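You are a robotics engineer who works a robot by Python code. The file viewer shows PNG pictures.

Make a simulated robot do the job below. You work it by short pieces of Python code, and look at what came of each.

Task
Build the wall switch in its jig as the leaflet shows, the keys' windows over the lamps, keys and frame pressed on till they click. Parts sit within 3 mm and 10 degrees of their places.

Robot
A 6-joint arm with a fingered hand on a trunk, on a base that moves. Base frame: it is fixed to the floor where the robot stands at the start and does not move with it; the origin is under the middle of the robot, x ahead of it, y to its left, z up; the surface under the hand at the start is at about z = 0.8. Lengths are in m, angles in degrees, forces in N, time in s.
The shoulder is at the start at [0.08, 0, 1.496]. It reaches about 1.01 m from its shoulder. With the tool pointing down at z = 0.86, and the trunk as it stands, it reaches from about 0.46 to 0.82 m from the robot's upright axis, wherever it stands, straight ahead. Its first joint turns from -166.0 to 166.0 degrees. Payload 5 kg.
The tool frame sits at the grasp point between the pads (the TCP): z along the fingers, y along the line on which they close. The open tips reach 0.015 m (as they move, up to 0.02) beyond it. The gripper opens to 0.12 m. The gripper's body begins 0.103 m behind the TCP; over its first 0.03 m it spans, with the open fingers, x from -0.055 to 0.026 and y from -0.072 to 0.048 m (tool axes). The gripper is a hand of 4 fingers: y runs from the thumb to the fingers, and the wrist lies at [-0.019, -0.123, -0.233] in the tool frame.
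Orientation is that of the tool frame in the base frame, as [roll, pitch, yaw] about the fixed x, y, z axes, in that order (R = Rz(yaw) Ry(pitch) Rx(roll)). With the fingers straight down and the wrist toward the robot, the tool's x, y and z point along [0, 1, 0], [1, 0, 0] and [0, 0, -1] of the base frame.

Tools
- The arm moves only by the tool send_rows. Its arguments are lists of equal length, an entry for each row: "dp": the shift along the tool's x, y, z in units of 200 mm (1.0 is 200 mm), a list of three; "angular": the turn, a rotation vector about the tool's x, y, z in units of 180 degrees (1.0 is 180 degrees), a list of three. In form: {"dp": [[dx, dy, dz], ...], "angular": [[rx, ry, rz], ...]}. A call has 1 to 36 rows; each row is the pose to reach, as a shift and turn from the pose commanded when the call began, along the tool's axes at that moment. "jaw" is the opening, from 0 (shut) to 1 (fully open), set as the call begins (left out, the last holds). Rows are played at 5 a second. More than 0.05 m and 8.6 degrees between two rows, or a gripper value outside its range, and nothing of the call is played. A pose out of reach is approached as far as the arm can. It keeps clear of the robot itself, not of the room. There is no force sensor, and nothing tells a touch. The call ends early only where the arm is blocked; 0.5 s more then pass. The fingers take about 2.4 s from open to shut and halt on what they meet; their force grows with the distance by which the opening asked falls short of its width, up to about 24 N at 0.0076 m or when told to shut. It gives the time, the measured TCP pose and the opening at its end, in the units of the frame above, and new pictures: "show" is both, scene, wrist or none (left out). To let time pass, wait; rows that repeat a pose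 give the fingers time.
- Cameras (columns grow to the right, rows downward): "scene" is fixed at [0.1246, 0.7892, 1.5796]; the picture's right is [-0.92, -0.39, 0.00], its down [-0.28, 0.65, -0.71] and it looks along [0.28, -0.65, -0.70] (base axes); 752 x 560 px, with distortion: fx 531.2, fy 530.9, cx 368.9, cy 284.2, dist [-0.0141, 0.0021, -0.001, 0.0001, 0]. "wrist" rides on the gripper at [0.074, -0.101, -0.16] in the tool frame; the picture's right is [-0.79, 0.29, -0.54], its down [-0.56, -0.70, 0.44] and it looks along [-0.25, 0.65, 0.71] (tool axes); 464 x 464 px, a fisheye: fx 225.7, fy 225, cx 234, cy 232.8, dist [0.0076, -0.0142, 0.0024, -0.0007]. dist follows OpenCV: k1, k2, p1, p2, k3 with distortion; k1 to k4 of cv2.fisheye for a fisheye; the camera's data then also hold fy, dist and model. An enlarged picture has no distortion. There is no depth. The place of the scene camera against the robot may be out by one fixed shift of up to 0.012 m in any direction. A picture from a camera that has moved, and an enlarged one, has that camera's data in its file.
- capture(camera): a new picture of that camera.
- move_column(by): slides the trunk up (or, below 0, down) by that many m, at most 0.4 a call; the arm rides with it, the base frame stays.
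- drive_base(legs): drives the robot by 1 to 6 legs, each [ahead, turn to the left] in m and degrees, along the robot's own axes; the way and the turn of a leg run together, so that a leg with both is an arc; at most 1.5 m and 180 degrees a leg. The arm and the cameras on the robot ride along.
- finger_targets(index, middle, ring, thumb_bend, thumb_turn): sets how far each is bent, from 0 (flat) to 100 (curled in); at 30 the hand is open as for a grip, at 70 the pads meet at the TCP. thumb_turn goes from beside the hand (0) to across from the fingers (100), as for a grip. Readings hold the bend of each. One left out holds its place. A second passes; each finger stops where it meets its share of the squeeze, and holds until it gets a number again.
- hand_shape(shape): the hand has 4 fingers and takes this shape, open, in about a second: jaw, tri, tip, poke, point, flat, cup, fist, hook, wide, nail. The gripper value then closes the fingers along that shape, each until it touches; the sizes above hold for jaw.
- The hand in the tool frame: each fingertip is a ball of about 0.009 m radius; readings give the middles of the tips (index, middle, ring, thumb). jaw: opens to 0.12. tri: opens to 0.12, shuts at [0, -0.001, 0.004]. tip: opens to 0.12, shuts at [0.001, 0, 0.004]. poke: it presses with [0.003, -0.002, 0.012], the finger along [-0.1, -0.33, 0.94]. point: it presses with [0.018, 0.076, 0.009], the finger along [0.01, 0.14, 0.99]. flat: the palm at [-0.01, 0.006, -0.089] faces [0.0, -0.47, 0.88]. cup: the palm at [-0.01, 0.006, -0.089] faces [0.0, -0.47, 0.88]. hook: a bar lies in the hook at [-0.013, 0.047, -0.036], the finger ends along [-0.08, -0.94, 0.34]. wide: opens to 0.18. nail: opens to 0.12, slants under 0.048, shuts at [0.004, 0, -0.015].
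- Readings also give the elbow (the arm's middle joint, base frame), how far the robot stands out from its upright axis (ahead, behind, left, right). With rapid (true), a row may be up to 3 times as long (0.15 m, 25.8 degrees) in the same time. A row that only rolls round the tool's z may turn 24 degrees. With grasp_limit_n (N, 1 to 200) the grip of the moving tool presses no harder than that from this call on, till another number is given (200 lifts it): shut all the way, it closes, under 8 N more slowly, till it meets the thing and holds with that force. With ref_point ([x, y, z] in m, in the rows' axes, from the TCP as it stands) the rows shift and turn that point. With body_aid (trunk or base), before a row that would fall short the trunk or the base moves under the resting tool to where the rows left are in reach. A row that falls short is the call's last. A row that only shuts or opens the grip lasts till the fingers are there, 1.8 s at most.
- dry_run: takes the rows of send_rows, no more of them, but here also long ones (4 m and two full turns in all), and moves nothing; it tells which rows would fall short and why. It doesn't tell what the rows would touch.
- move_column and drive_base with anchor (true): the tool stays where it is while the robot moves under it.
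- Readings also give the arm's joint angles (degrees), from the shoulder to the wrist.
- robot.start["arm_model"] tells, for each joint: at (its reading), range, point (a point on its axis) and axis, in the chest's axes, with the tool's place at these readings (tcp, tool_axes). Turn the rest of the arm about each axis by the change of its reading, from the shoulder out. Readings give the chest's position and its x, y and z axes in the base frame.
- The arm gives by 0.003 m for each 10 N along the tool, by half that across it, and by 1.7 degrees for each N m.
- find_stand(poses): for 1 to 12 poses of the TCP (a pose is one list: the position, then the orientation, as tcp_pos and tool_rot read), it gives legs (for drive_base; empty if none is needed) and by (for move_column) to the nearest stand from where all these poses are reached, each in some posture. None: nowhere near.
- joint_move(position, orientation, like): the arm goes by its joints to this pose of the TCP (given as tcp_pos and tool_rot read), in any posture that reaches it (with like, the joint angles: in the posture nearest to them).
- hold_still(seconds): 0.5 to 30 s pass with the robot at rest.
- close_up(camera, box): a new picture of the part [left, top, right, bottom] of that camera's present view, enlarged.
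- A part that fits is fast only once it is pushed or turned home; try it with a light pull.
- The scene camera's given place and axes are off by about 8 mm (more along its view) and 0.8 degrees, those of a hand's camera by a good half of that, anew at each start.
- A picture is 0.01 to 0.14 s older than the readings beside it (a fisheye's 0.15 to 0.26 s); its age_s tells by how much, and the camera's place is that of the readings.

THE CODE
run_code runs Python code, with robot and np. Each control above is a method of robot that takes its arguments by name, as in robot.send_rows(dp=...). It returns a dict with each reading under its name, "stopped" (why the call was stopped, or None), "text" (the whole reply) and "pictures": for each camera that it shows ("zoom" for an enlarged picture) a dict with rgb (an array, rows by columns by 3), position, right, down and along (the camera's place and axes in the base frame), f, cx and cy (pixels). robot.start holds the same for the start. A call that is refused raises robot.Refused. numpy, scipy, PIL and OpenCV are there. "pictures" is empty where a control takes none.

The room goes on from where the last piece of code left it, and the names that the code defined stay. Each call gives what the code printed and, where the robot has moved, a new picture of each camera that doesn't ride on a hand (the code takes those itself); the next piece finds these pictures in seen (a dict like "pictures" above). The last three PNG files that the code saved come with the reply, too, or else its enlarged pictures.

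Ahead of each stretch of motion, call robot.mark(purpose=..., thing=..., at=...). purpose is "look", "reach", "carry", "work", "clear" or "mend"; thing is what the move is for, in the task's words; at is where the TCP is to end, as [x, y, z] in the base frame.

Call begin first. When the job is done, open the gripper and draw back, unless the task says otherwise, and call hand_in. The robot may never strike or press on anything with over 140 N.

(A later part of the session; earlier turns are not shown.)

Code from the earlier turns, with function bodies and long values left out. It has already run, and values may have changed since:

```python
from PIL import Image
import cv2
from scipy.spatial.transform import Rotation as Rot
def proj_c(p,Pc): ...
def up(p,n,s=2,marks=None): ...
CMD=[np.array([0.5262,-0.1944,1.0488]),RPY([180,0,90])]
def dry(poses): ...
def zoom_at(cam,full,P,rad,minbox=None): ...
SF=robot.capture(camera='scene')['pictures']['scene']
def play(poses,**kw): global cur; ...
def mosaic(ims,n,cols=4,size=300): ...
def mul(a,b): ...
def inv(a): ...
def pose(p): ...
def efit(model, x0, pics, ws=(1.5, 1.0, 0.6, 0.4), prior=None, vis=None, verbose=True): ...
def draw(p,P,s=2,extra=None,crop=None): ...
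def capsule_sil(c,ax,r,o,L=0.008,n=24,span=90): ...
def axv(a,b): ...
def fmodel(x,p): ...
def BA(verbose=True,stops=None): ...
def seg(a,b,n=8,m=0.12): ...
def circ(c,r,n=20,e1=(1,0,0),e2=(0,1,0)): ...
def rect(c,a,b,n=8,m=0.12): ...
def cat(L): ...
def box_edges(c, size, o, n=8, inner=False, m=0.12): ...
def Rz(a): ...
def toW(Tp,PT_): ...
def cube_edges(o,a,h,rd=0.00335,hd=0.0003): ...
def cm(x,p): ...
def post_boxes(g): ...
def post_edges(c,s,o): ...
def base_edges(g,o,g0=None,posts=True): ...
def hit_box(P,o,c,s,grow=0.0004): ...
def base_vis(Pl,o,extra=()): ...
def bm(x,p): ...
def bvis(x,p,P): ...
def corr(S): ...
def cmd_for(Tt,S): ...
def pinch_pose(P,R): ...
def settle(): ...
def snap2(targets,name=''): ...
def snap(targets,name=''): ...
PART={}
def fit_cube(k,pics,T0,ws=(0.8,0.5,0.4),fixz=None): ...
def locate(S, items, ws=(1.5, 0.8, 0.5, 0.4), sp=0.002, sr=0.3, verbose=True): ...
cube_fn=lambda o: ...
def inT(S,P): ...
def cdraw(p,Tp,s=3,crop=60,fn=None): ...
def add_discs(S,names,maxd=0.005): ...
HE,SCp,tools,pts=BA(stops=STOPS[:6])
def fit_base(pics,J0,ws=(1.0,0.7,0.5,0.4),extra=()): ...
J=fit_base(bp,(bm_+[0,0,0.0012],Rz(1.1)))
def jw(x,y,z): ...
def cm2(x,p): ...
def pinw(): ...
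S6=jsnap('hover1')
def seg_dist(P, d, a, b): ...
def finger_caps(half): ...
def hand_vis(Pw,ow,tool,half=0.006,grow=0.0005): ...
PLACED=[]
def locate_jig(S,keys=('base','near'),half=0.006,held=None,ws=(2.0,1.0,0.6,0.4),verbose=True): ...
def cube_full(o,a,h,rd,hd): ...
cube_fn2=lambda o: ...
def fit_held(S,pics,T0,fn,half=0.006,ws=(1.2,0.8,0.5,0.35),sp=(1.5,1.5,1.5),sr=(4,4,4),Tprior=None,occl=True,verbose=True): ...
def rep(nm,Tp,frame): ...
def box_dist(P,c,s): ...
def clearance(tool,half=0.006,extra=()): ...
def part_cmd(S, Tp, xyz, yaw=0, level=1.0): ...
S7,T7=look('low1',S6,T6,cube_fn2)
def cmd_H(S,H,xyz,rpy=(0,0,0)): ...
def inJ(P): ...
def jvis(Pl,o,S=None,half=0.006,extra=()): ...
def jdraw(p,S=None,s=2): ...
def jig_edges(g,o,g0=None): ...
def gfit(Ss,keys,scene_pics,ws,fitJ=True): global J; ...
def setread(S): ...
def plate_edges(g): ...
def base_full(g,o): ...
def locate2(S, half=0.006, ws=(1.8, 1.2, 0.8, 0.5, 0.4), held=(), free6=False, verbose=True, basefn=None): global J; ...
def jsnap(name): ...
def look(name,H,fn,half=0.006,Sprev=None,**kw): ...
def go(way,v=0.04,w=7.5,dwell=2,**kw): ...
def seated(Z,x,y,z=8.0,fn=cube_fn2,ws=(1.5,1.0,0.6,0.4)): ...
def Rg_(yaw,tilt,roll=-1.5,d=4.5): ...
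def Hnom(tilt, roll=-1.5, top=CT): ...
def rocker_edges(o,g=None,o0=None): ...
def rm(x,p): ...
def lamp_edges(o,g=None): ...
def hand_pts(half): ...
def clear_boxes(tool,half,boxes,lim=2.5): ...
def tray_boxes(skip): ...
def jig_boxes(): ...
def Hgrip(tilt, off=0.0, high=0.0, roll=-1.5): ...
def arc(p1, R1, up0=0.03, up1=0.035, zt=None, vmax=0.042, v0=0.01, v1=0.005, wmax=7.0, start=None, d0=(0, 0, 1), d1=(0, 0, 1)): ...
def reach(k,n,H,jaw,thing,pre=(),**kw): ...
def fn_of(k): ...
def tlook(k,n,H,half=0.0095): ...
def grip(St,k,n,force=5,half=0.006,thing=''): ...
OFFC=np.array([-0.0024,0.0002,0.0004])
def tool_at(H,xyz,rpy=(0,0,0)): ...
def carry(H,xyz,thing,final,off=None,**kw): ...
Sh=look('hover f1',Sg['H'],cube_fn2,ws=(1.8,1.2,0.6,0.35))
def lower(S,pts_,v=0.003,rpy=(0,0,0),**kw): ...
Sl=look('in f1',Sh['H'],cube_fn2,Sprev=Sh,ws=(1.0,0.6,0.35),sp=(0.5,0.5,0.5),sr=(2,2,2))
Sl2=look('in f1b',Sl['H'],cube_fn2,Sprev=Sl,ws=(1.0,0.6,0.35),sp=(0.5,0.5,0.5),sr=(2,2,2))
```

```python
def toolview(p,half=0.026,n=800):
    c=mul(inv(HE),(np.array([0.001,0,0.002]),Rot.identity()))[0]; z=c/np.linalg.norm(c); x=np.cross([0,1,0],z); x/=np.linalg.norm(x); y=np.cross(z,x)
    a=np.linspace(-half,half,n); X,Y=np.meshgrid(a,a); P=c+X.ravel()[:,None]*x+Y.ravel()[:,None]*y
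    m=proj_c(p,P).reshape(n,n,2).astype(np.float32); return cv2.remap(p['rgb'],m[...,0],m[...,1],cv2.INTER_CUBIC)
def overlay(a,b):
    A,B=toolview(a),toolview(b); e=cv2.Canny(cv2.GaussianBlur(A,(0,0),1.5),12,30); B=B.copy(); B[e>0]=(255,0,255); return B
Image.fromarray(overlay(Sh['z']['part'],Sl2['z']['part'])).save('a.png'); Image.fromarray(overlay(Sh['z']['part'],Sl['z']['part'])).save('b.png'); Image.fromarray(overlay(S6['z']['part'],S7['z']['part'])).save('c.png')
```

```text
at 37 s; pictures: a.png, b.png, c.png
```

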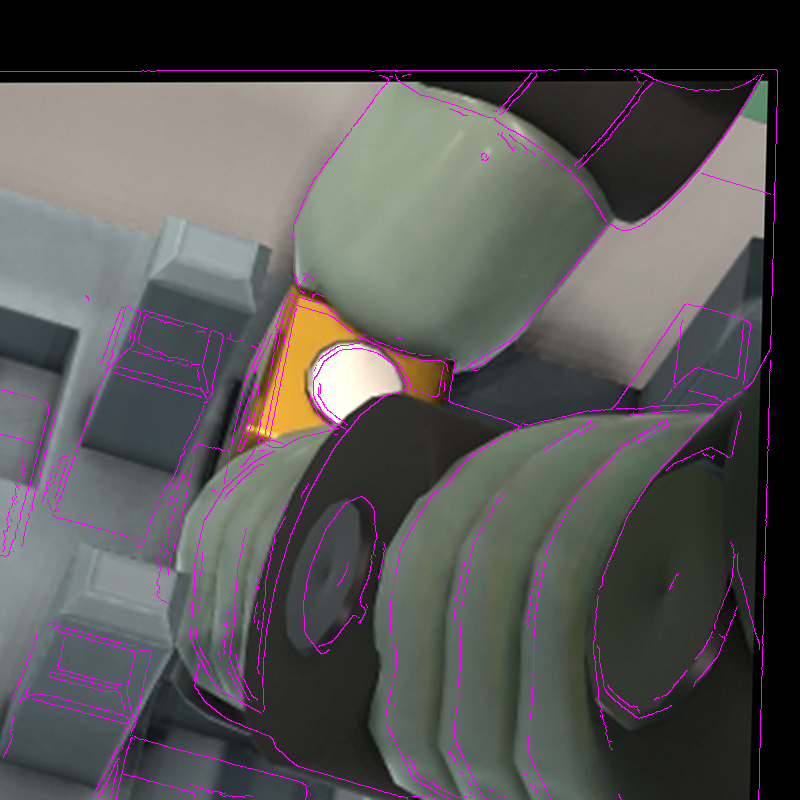

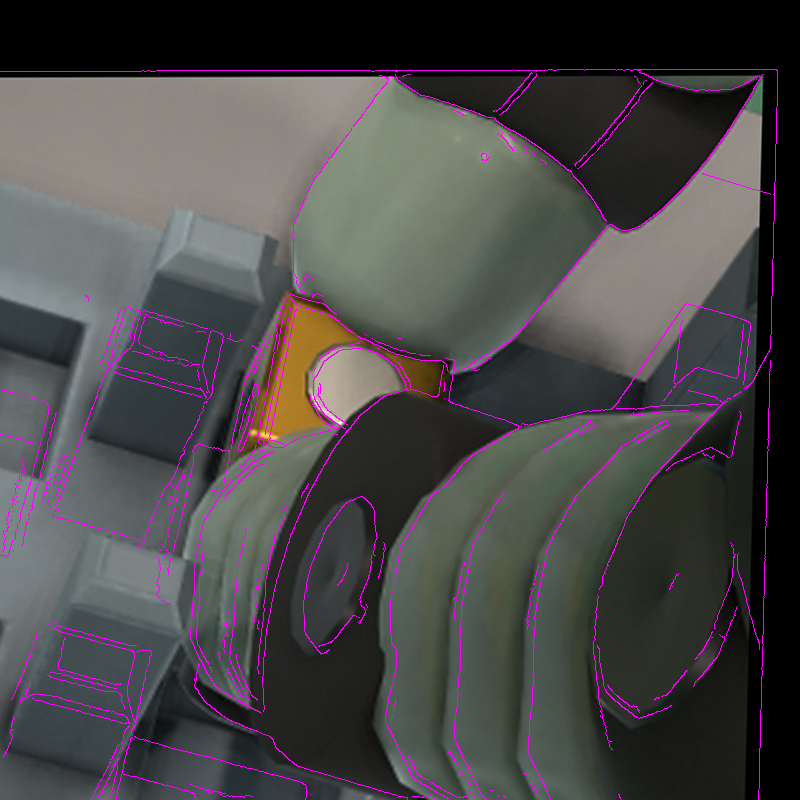

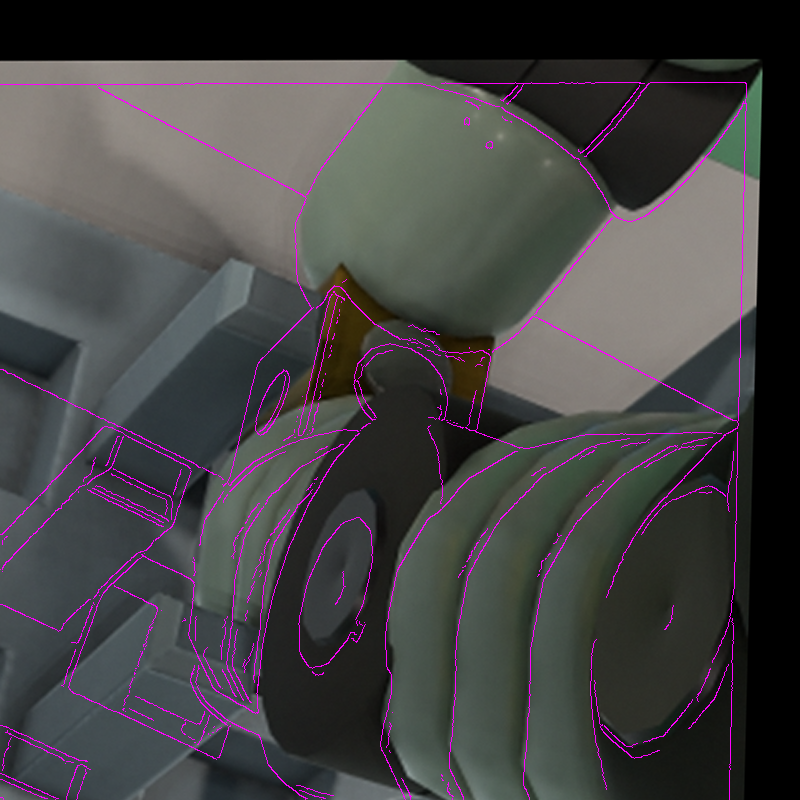

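```python
robot.mark(purpose='mend',thing='second terminal caught on the pocket rim',at=(CMD[0]+[0,0,0.003]).round(4).tolist())
r=go([(CMD[0]+[0,0,0.0032],CMD[1])],v=0.002)
def bottom(S,h=13.0):
    e=mul(inv(J),S['T']); b=(e[0]+e[1].apply([0,0,-h/1000]))*1000; print('bottom',b.round(2)); return b
Sl3=look('free f1',Sl['H'],cube_fn2,Sprev=Sh,ws=(1.0,0.6,0.35),sp=(0.5,0.5,0.5),sr=(2,2,2)); bottom(Sl3)
def pocket_view(S,x,y,fn=cube_fn2,sz=12.89):
    ims=[]
    for p,s in((S['z']['part'],4),(S['scene']['part'],7)):
        o=pose(p)[0]; A=toW(S['T'],fn(S['T'][1].inv().apply(o-S['T'][0])))[0]; B=toW(J,rect([x/1000,y/1000,0],sz/1000,sz/1000,14,0.0))[0]
        ims.append(draw(p,np.r_[A,B],s,extra=[(B,(0,255,255))],crop=60))
    mosaic(ims,'b.png',2,650)
pocket_view(Sl3,12,24)
```

```text
t 37.6 tcp [0.4536 0.1241 0.8325] rot [176.6, -18.9, 177.6] err mm [-0.8  0.8 -0.7] deg [ 0.03 -0.12  0.03] gap 0.0095 tips [[0.002, 0.0133, 0.0045], [0.0, -0.0134, 0.0033]] stopped None
  fit n [168, 107, 289, 67, 154, 146] med mm 0.054 inl 0.9
  vs cmd [-2.33 -0.39  0.5 ] [-0.11 -0.4  -0.03] vs read [-1.66 -2.03  0.45] [-0.16 -0.29 -0.05]
  base in jig [-0.23  0.14 -0.02] [ 0.  -0.1  0.3]
  fit n [52, 58] med mm 0.049 inl 0.88
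in tool [2.48 0.5  4.7 ] [179.5  17.9 174.2]
in base [12.42 24.25 14.53] [4.4 0.4 0.5]
bottom [12.32 25.25  1.57]
at 38 s; pictures: scene, a.png, b.png
```

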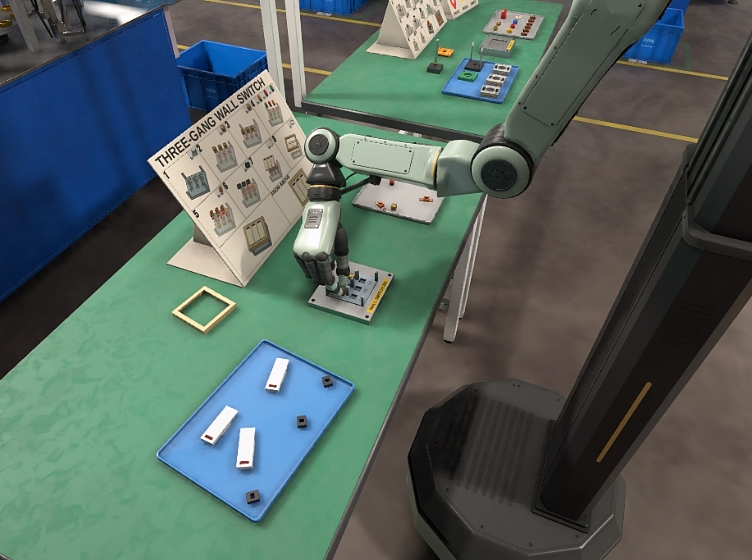

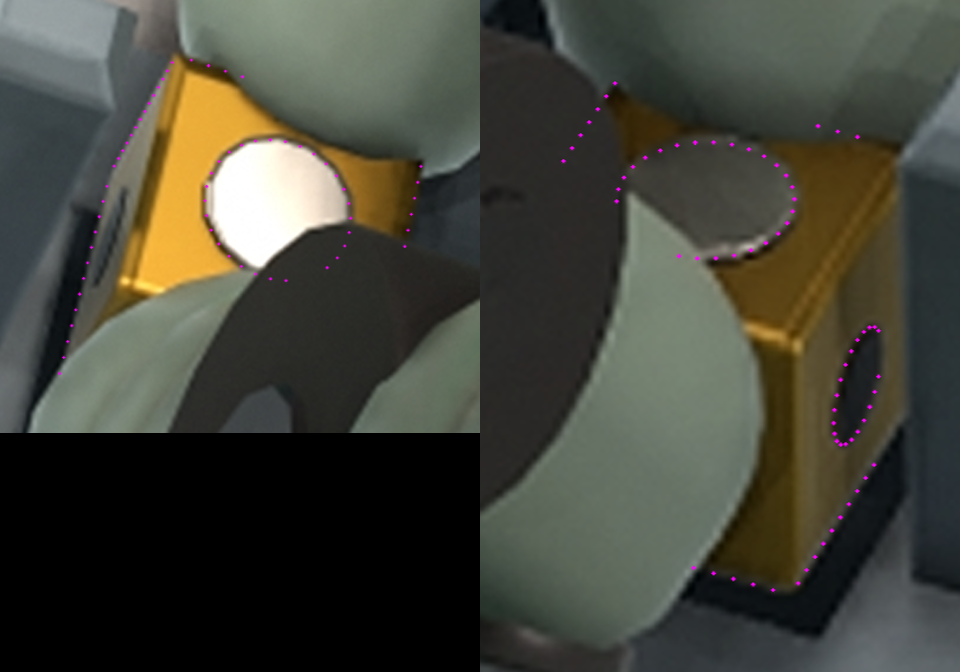

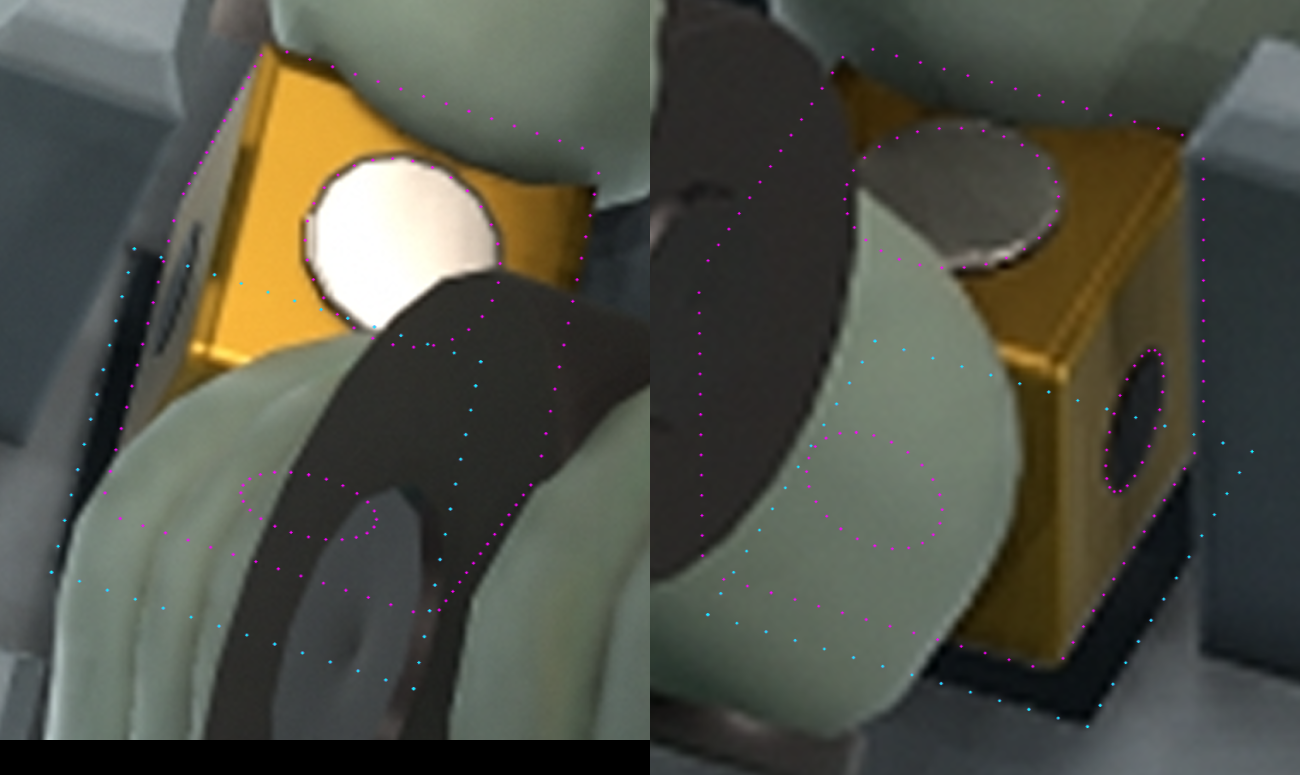

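```python
r=lower(Sl3,[(12.1,24,14.3)],v=0.0015,w=1.5)
Sl4=look('free f1b',Sl3['H'],cube_fn2,Sprev=Sl3,ws=(1.0,0.6,0.35),sp=(0.5,0.5,0.5),sr=(2,2,2)); bottom(Sl4); pocket_view(Sl4,12,24)
```

```text
t 38.7 tcp [0.453  0.1223 0.8336] rot [-178.7, -17.9, 175.6] err mm [-1.1 -1.   0.5] deg [-0.1  -0.27 -0.01] gap 0.0095 tips [[0.002, 0.0133, 0.0045], [0.0, -0.0134, 0.0033]] stopped None
  fit n [175, 100, 286, 67, 153, 143] med mm 0.048 inl 0.89
  vs cmd [-2.49 -1.3  -0.2 ] [-0.11 -0.31 -0.09] vs read [-1.27 -1.55 -0.91] [-0.11 -0.12 -0.05]
  base in jig [-0.21  0.13 -0.08] [ 0.  -0.   0.3]
  fit n [53, 50] med mm 0.055 inl 0.95
in tool [2.4  0.41 4.65] [-178.4   17.8  173.7]
in base [11.94 23.01 13.71] [2.3 0.1 0.5]
bottom [11.92 23.52  0.72]
at 39 s; pictures: scene, a.png, b.png
```

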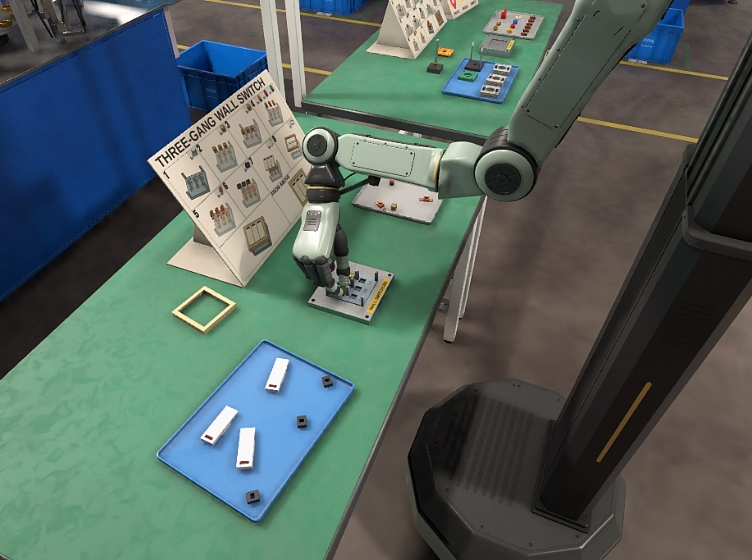

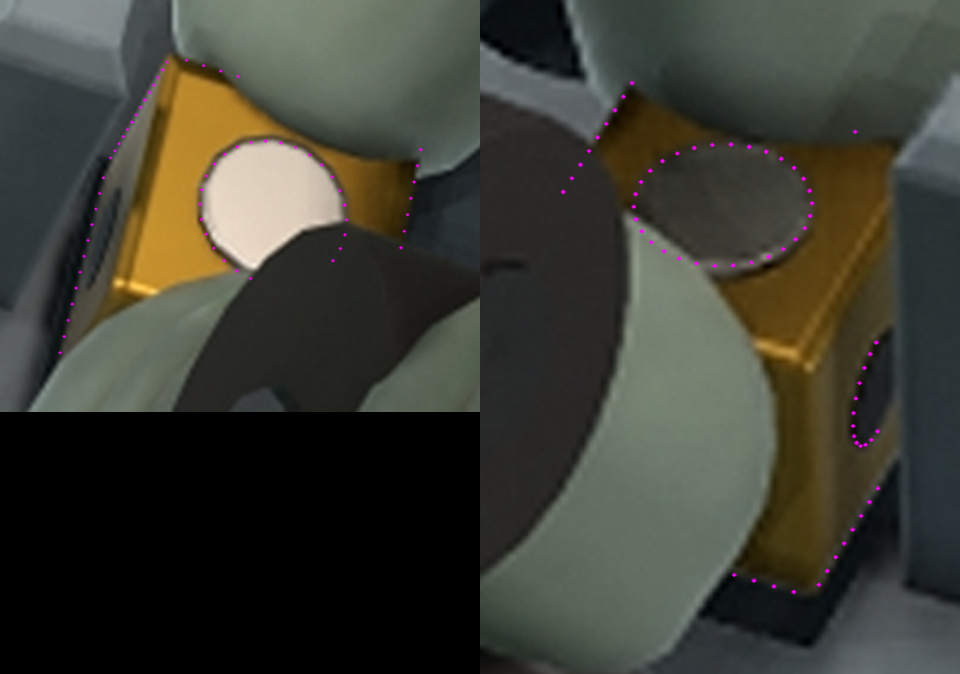

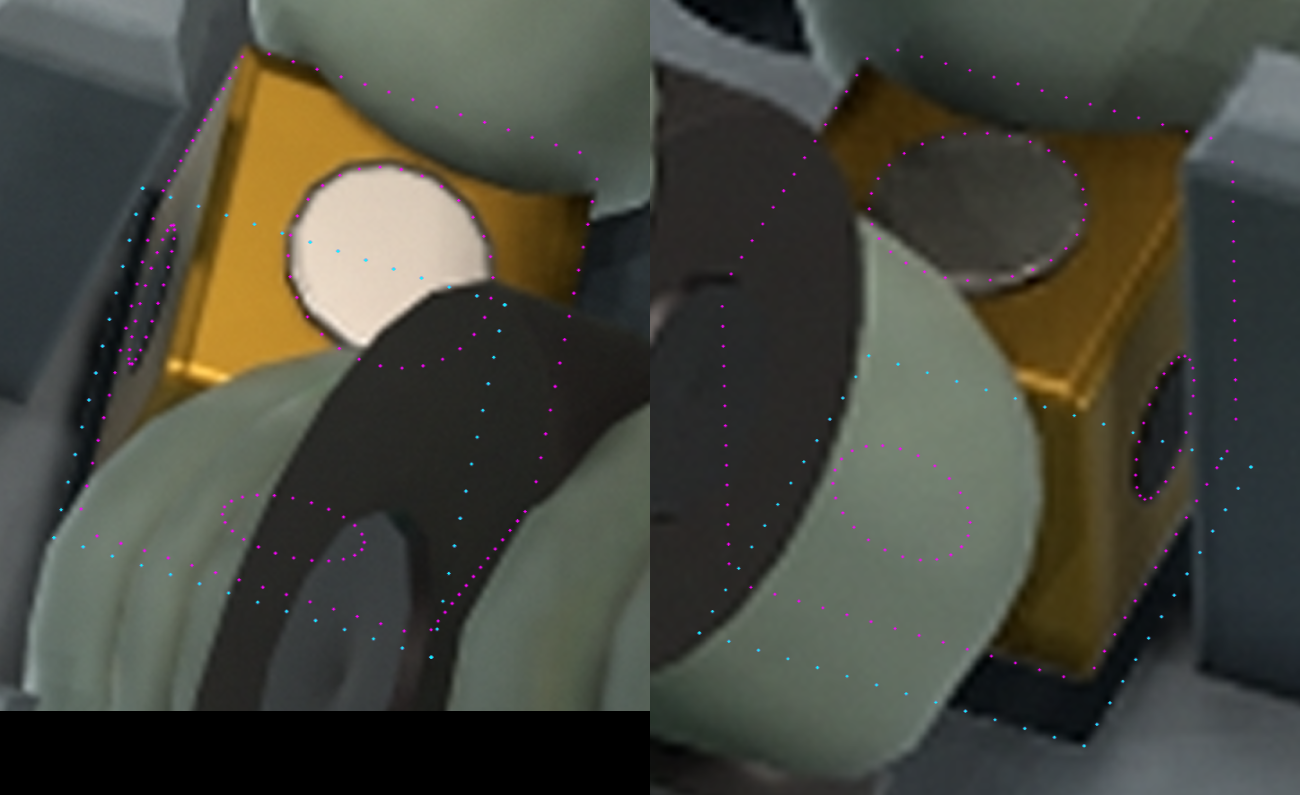

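```python
robot.mark(purpose='carry',thing='second terminal',at=(CMD[0]+[0,0.0006,-0.002]).round(4).tolist())
p0,R0=CMD; d=np.array([0.0001,0.00055,0])
r=play([(p0+d+[0,0,0.0002],R0),(p0+d,R0),(p0+d-[0,0,0.001],R0)]+[(p0+d-[0,0,0.002],R0)]*3)
Sl5=look('in f1c',Sl4['H'],cube_fn2,Sprev=Sl4,ws=(1.0,0.6,0.35),sp=(0.5,0.5,0.5),sr=(2,2,2)); bottom(Sl5); pocket_view(Sl5,12,24)
```

```text
t 40.0 tcp [0.453  0.1239 0.832 ] rot [-178.9, -18.2, 175.7] err mm [-1.2  0.1  0.9] deg [0.11 0.01 0.03] gap 0.0095 tips [[0.002, 0.0133, 0.0045], [0.0, -0.0134, 0.0033]] stopped None
  fit n [167, 98, 291, 72, 153, 144] med mm 0.051 inl 0.93
  vs cmd [-2.23 -0.32  0.84] [-0.04 -0.34 -0.09] vs read [-0.69 -1.26 -0.13] [-0.12 -0.37 -0.11]
  base in jig [-0.21  0.14 -0.08] [-0.  -0.   0.3]
  fit n [65, 63] med mm 0.053 inl 0.9
in tool [2.31 0.54 4.74] [-179.8   17.6  173. ]
in base [12.42 24.65 12.63] [1.1 0.3 1.1]
bottom [12.35 24.91 -0.37]
at 40 s; pictures: scene, a.png, b.png
```

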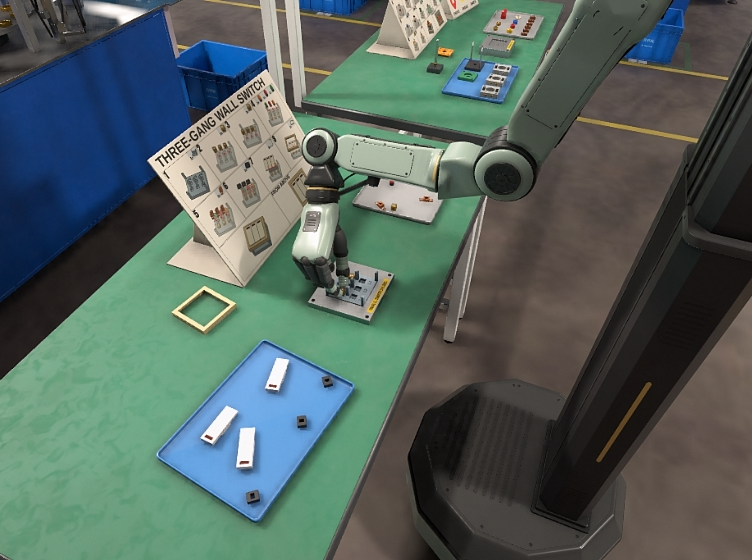

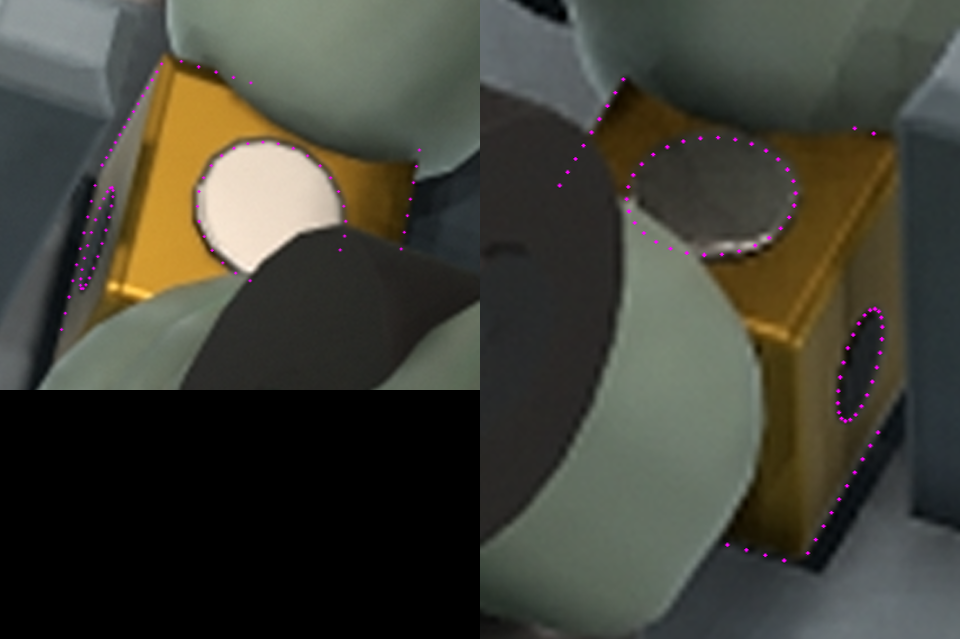

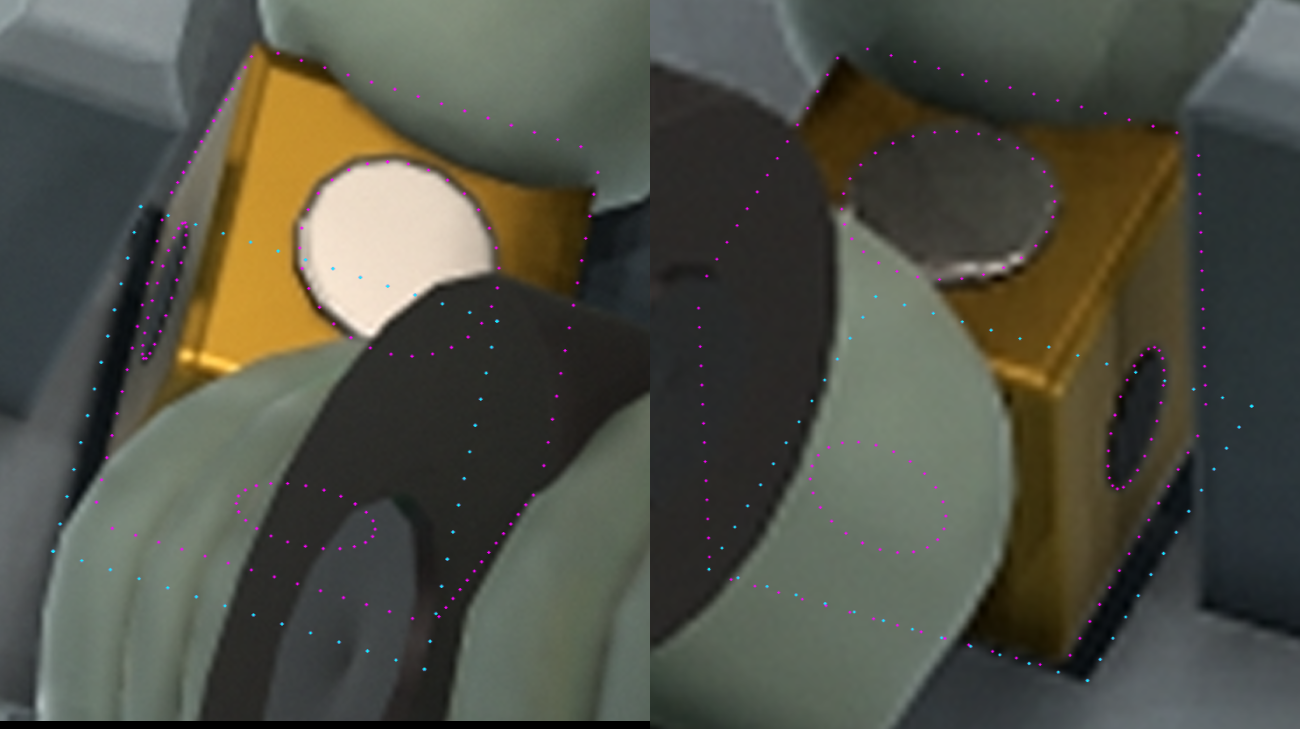

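```python
def release(thing,jaw=0.145):
    robot.mark(purpose='clear',thing=thing,at=(CMD[0]+[0,0,0.03]).round(4).tolist())
    r=play([(CMD[0],CMD[1])],jaw=jaw)
    Z=zoom_at('scene',SF,pinw()-[0,0,0.008],0.03); S=snap({'part':(pinw()-[0,0,0.005],0.02)},'rel'); mosaic([Z['rgb'],S['z']['part']['rgb']],'a.png',2,600); return Z
Z=release('second terminal'); im=seated(Z,12,24,7.3)
```

```text
t 41.5 tcp [0.453  0.1239 0.832 ] rot [-178.8, -18.0, 175.6] err mm [-1.2  0.1  0.9] deg [ 0.   -0.18 -0.04] gap 0.0171 tips [[0.0009, 0.0184, 0.0053], [0.0009, -0.0188, 0.0044]] stopped None
seated [12.11 24.01  7.55] [ 0.2  0.5 -0.1]
at 42 s; pictures: scene, a.png
```

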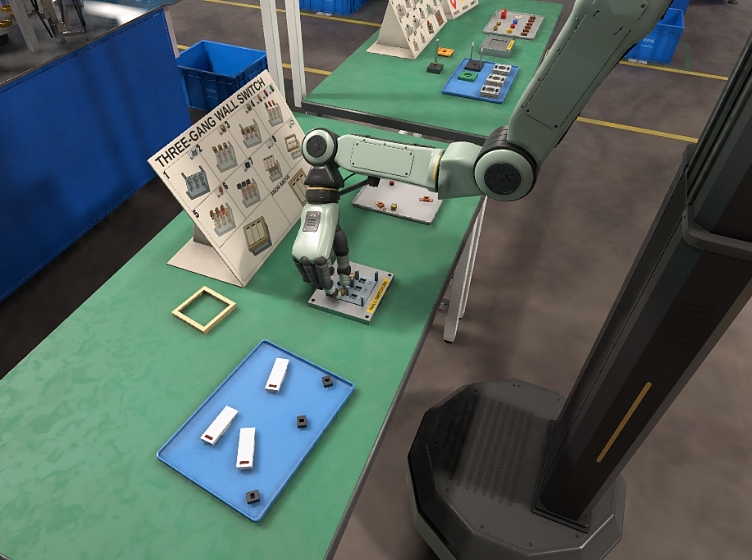

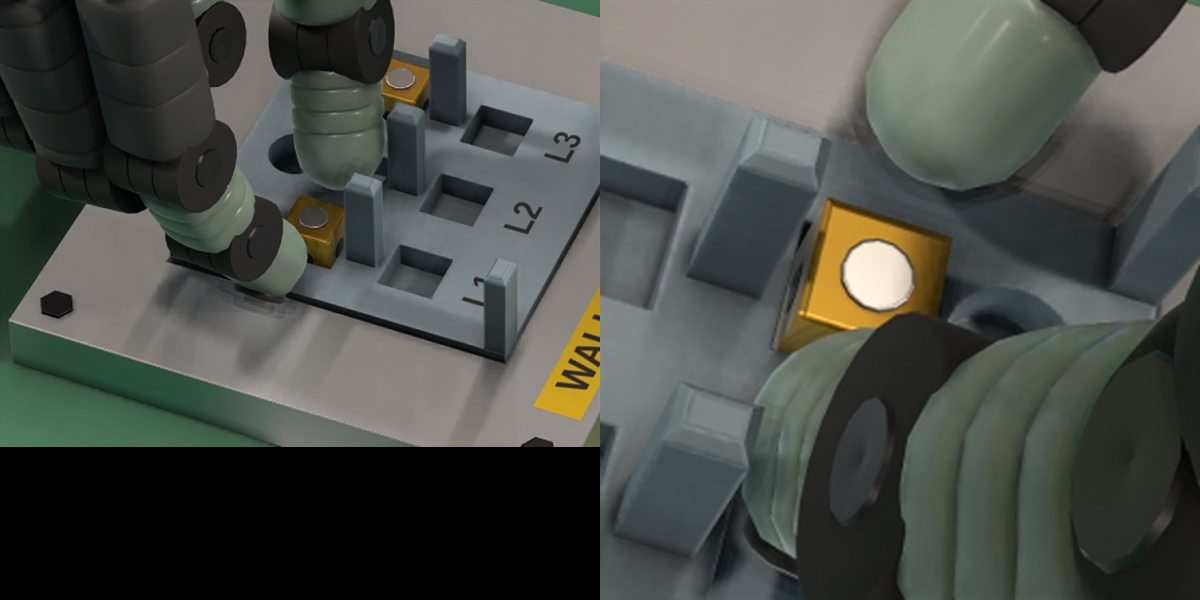

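```python
PLACED.append((np.array([12,24,7.7])/1000,np.array([12,12,7.7])/1000))
def hand_pts(half):
    i=np.array([0.0020,half+0.0075+0.0005,0.005]); t=np.array([0.0,-half-0.0083+0.0005,0.0037]); s=np.linspace(0,1,12)[:,None]; O=[]
    O+=[(i+s*[0,0.010,-0.016],0.0087,'idx'),(i+[0,0.011,-0.017]+s*[0.001,0.013,-0.023],0.0100,'idx2'),(t+s*[0,-0.011,-0.023],0.0100,'thb')]
    a=np.linspace(0,2*np.pi,13)[:,None]; u,v=np.meshgrid(np.linspace(-1,1,7),np.linspace(-1,1,5)); u=u.ravel()[:,None];v=v.ravel()[:,None]
    for c,sl,dor,sg,nm in((i,31,0.0094,1,'inail'),(t,25,0.0106,-1,'tnail')):
        sl=np.radians(sl); al=np.array([0,-sg*np.sin(sl),np.cos(sl)]); do=np.array([0,sg*np.cos(sl),np.sin(sl)])
        O.append((c+do*dor+0.0059*v*al+0.006*u*[1,0,0],0.0008,nm))
    for c,hw,r,nm in((i+[0,0.0105,-0.0155],0.0095,0.0085,'idisc'),(t+[0,-0.0115,-0.0235],0.0113,0.0100,'tdisc')):
        O.append((np.r_[c+[hw,0,0]+r*(np.cos(a)*[0,1,0]+np.sin(a)*[0,0,1]),c+[-hw,0,0]+r*(np.cos(a)*[0,1,0]+np.sin(a)*[0,0,1])],0.0003,nm))
    O.append((np.array([[-0.012,0.035,-0.037],[-0.034,0.033,-0.045],[-0.012,0.008,-0.043],[-0.034,0.005,-0.05]]),0.011,'mid'))
    return O
for S in (Sl,Sl2,Sl4,Sl5): print(S['name'],clear_boxes(S['est'],0.006,{k:v for k,v in jig_boxes().items() if k!='placed1'},4))
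Hf2=Hgrip(15,0.002,0.0008)
print(clear_boxes(tool_at(Hf2,(12,0,19.5)),0.006,jig_boxes(),4),clear_boxes(tool_at(Hf2,(12,0,19.5)),0.0085,jig_boxes(),4))
r=reach('E',0,Hf2,0.15,'third terminal',up0=0.028,v0=0.005)
St=tlook('E',0,Hf2)
```

```text
in f1 {'post1': (-0.0, 'tnail'), 'base': (0.6, 'tnail')}
in f1b {'post1': (0.7, 'tnail'), 'base': (0.5, 'tnail')}
free f1b {'post1': (-0.4, 'tnail'), 'base': (1.1, 'inail')}
in f1c {'base': (1.4, 'tnail'), 'post1': (0.6, 'tnail')}
{'post2': (0.9, 'tnail'), 'placed0': (1.2, 'tnail'), 'post0': (2.6, 'inail'), 'placed1': (0.4, 'inail')} {'post0': (2.0, 'inail'), 'placed1': (0.4, 'inail'), 'post2': (0.6, 'tnail'), 'placed0': (1.2, 'tnail')}
21 rows
t 45.9 tcp [ 0.3934 -0.3102  0.8209] rot [179.6, -15.0, 142.2] err mm [-0.2  2.6 -0.9] deg [ 0.04 -0.12 -0.21] gap 0.0171 tips [[0.0009, 0.0184, 0.0053], [0.0009, -0.0188, 0.0044]] stopped None
  fit n [85, 104, 48, 0] med mm 0.067 inl 0.86
  est [ 0.3932 -0.3114  0.8218] vs cmd [-0.41  1.37 -0.05] [-0.17  0.1  -0.26] vs est0 [ 0.04 -2.37  0.55]
to go mm [-0.59 -0.57  0.05] deg [ 0.17 -0.1   0.26]
at 46 s; pictures: scene, a.png
```

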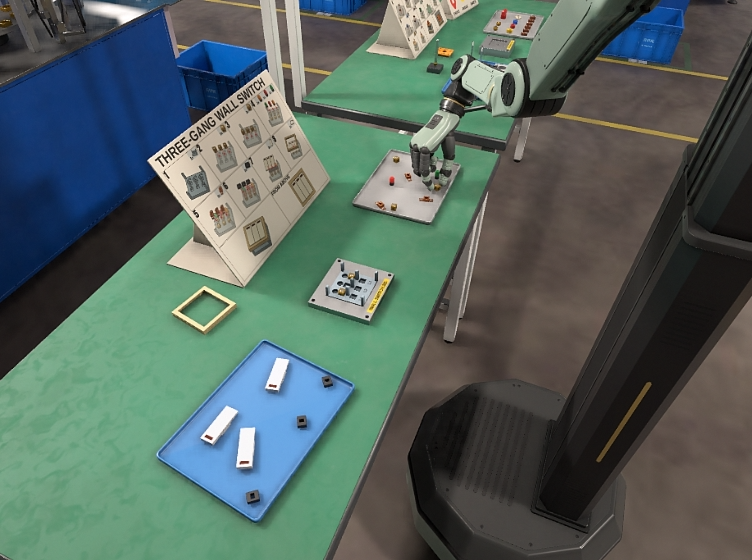

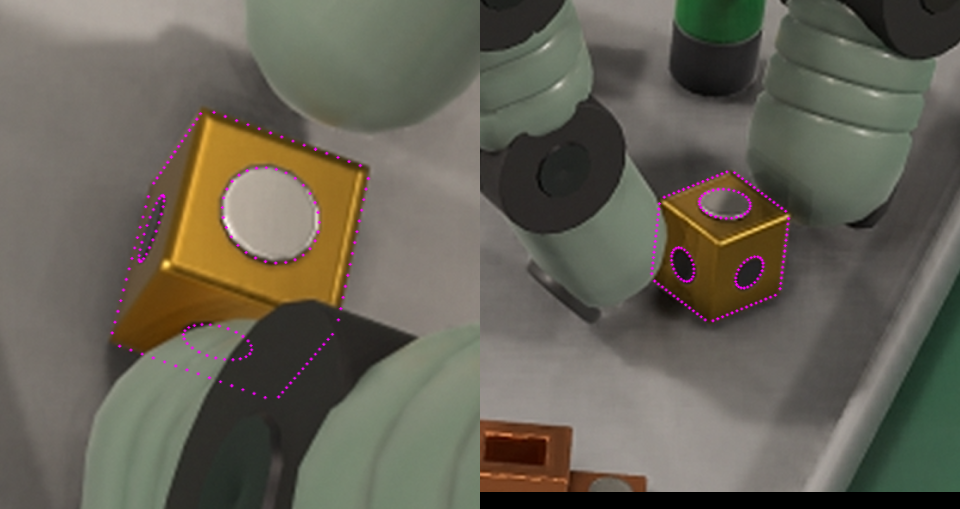

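```python
St['d']=St['d']+PART['E'][1].apply([0.0005,0,0])
Sg=grip(St,'E',0)
print(clear_boxes(tool_at(Sg['H'],(12,0,20)),0.006,jig_boxes(),4))
```

```text
t 47.0 tcp [ 0.3931 -0.3134  0.8213] rot [179.6, -15.0, 142.2] err mm [-0.3  0.2 -0.6] deg [ 0.04 -0.12 -0.21] gap 0.0085 tips [[0.0022, 0.0143, 0.0052], [0.0001, -0.0128, 0.0022]] stopped None
  fit n [104, 47, 0] med mm 0.066 inl 0.89
  est [ 0.3926 -0.3127  0.822 ] vs cmd [-0.79  0.95  0.14] [-0.15  0.13 -0.21] vs est0 [-0.37 -0.41  0.18]
  fit n [73, 101] med mm 0.065 inl 0.84
moved [ 0.29 -0.04  0.25] [0.  0.6 2.3]
in tool [2.79 0.83 5.57] [178.   14.4 172.5]
{'post2': (0.2, 'tnail'), 'placed0': (1.7, 'tnail'), 'post0': (3.6, 'inail'), 'placed1': (1.0, 'inail')}
at 47 s; pictures: scene, a.png
```

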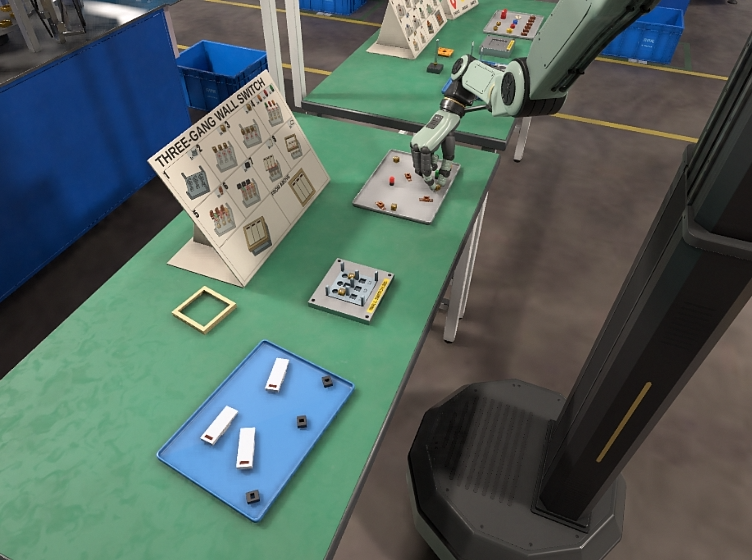

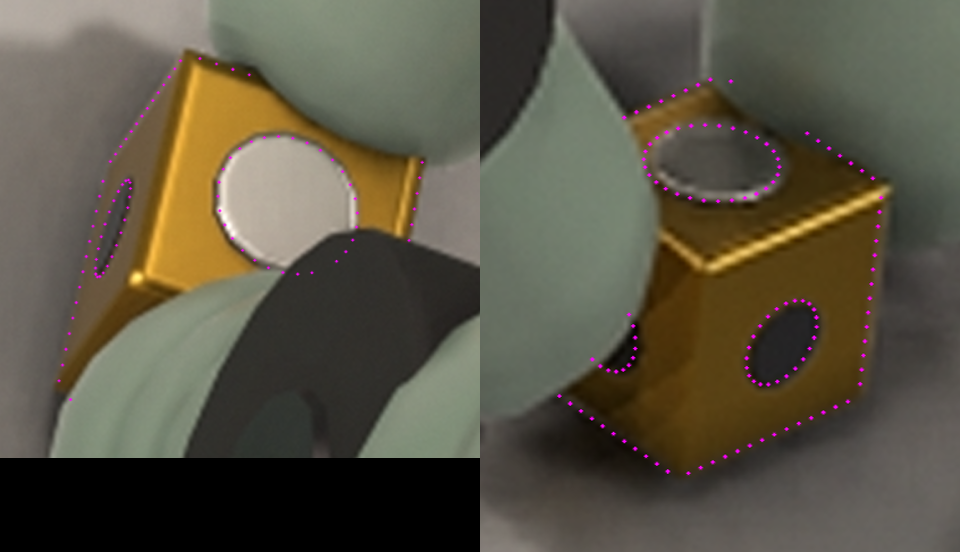

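```python
def carry(H,xyz,thing,final,off=None,dwell=3,**kw):
    tool=tool_at(H,xyz); off=OFFC if off is None else off; p=tool[0]-off
    kw={**dict(up0=0.025,up1=0.02,v0=0.007,v1=0.005),**kw}
    P=arc(p,tool[1],**kw); P+=[P[-1]]*dwell
    d=dry(P); assert d.startswith('every row'),d
    robot.mark(purpose='carry',thing=thing,at=(tool_at(H,final)[0]-off).round(4).tolist()); print(len(P),'rows')
    return play(P)
r=carry(Sg['H'],(13.2,0,26),'third terminal',(12,0,20))
Sh=look('hover f2',Sg['H'],cube_fn2,ws=(1.8,1.2,0.6,0.35)); bottom(Sh)
print(clear_boxes(tool_at(Sh['H'],(12,0,19.5)),0.006,jig_boxes(),4))
```

```text
21 rows
t 51.4 tcp [0.4547 0.0998 0.8469] rot [179.9, -14.4, 174.3] err mm [-1.5  1.6  1.2] deg [-0.06 -0.1   0.06] gap 0.0084 tips [[0.0022, 0.0143, 0.0052], [0.0001, -0.0128, 0.0022]] stopped None
  fit n [150, 96, 279, 70, 209, 198] med mm 0.045 inl 0.93
  vs cmd [-2.38  0.96  1.14] [-0.2  -0.16  0.04] vs read [-0.7  -1.26  0.13] [-0.23 -0.13 -0.06]
  base in jig [-0.19  0.13 -0.11] [-0.  -0.1  0.3]
  fit n [70, 85] med mm 0.085 inl 0.8
in tool [2.88 0.86 5.4 ] [178.4  15.  173.7]
in base [13.24  0.78 26.92] [-0.1 -0.7 -1.1]
bottom [13.39  0.75 13.92]
{'post2': (0.5, 'tnail'), 'placed0': (1.0, 'tnail'), 'post0': (3.3, 'inail'), 'placed1': (0.1, 'inail')}
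at 51 s; pictures: scene, a.png
```

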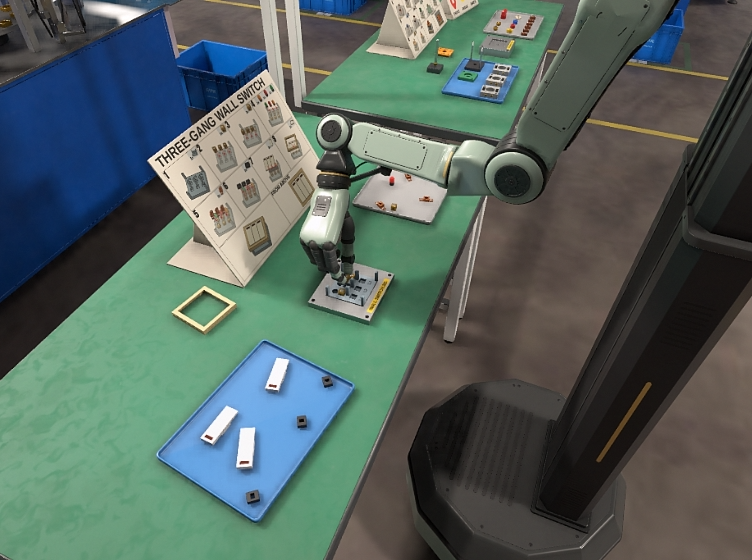

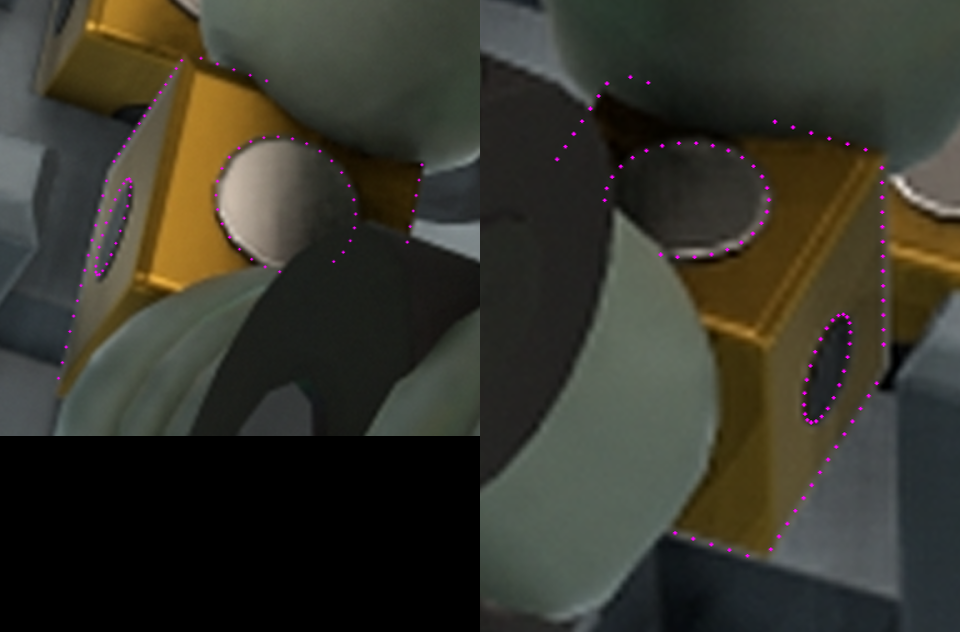

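```python
def shift(S,xy,ztop,h=13.0,dwell=3,v=0.003):
    e=mul(inv(J),S['T']); b=e[0]+e[1].apply([0,0,-h/1000]); d=J[1].apply([xy[0]/1000-b[0],xy[1]/1000-b[1],ztop/1000-e[0][2]]); print('shift',(d*1000).round(2))
    p0,R0=CMD; way=[(p0+d*[1,1,0.35],R0),(p0+d,R0)] if abs(d[2])>0.002 else [(p0+d,R0)]
    return go(way,v=v,dwell=dwell)
r=shift(Sh,(12,0),19.7)
Sl=look('low f2',Sh['H'],cube_fn2,Sprev=Sh,ws=(1.0,0.6,0.35),sp=(0.5,0.5,0.5),sr=(1.5,1.5,1.5)); bottom(Sl); pocket_view(Sl,12,0)
print(clear_boxes(Sl['est'],0.006,jig_boxes(),4))
```

```text
shift [-1.35 -0.79 -7.22]
t 52.7 tcp [0.4536 0.0992 0.8389] rot [179.9, -14.4, 174.3] err mm [-1.2  1.8  0.4] deg [-0.06 -0.1   0.06] gap 0.0084 tips [[0.0022, 0.0143, 0.0052], [0.0001, -0.0128, 0.0022]] stopped None
  fit n [151, 109, 271, 68, 194, 199] med mm 0.045 inl 0.92
  vs cmd [-2.33  0.28  0.85] [-0.22 -0.14  0.05] vs read [-1.05 -2.02  0.04] [-0.21 -0.14 -0.03]
  base in jig [-0.21  0.14 -0.1 ] [-0.  -0.   0.3]
  fit n [62, 54] med mm 0.088 inl 0.96
in tool [2.8  0.85 5.32] [177.8  14.8 172.2]
in base [11.98 -0.67 19.47] [-0.3 -0.5  0.3]
bottom [12.09 -0.75  6.47]
{'post2': (-0.0, 'tnail'), 'placed0': (1.1, 'tnail'), 'post0': (3.9, 'inail'), 'placed1': (0.7, 'inail')}
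at 53 s; pictures: scene, a.png, b.png
```

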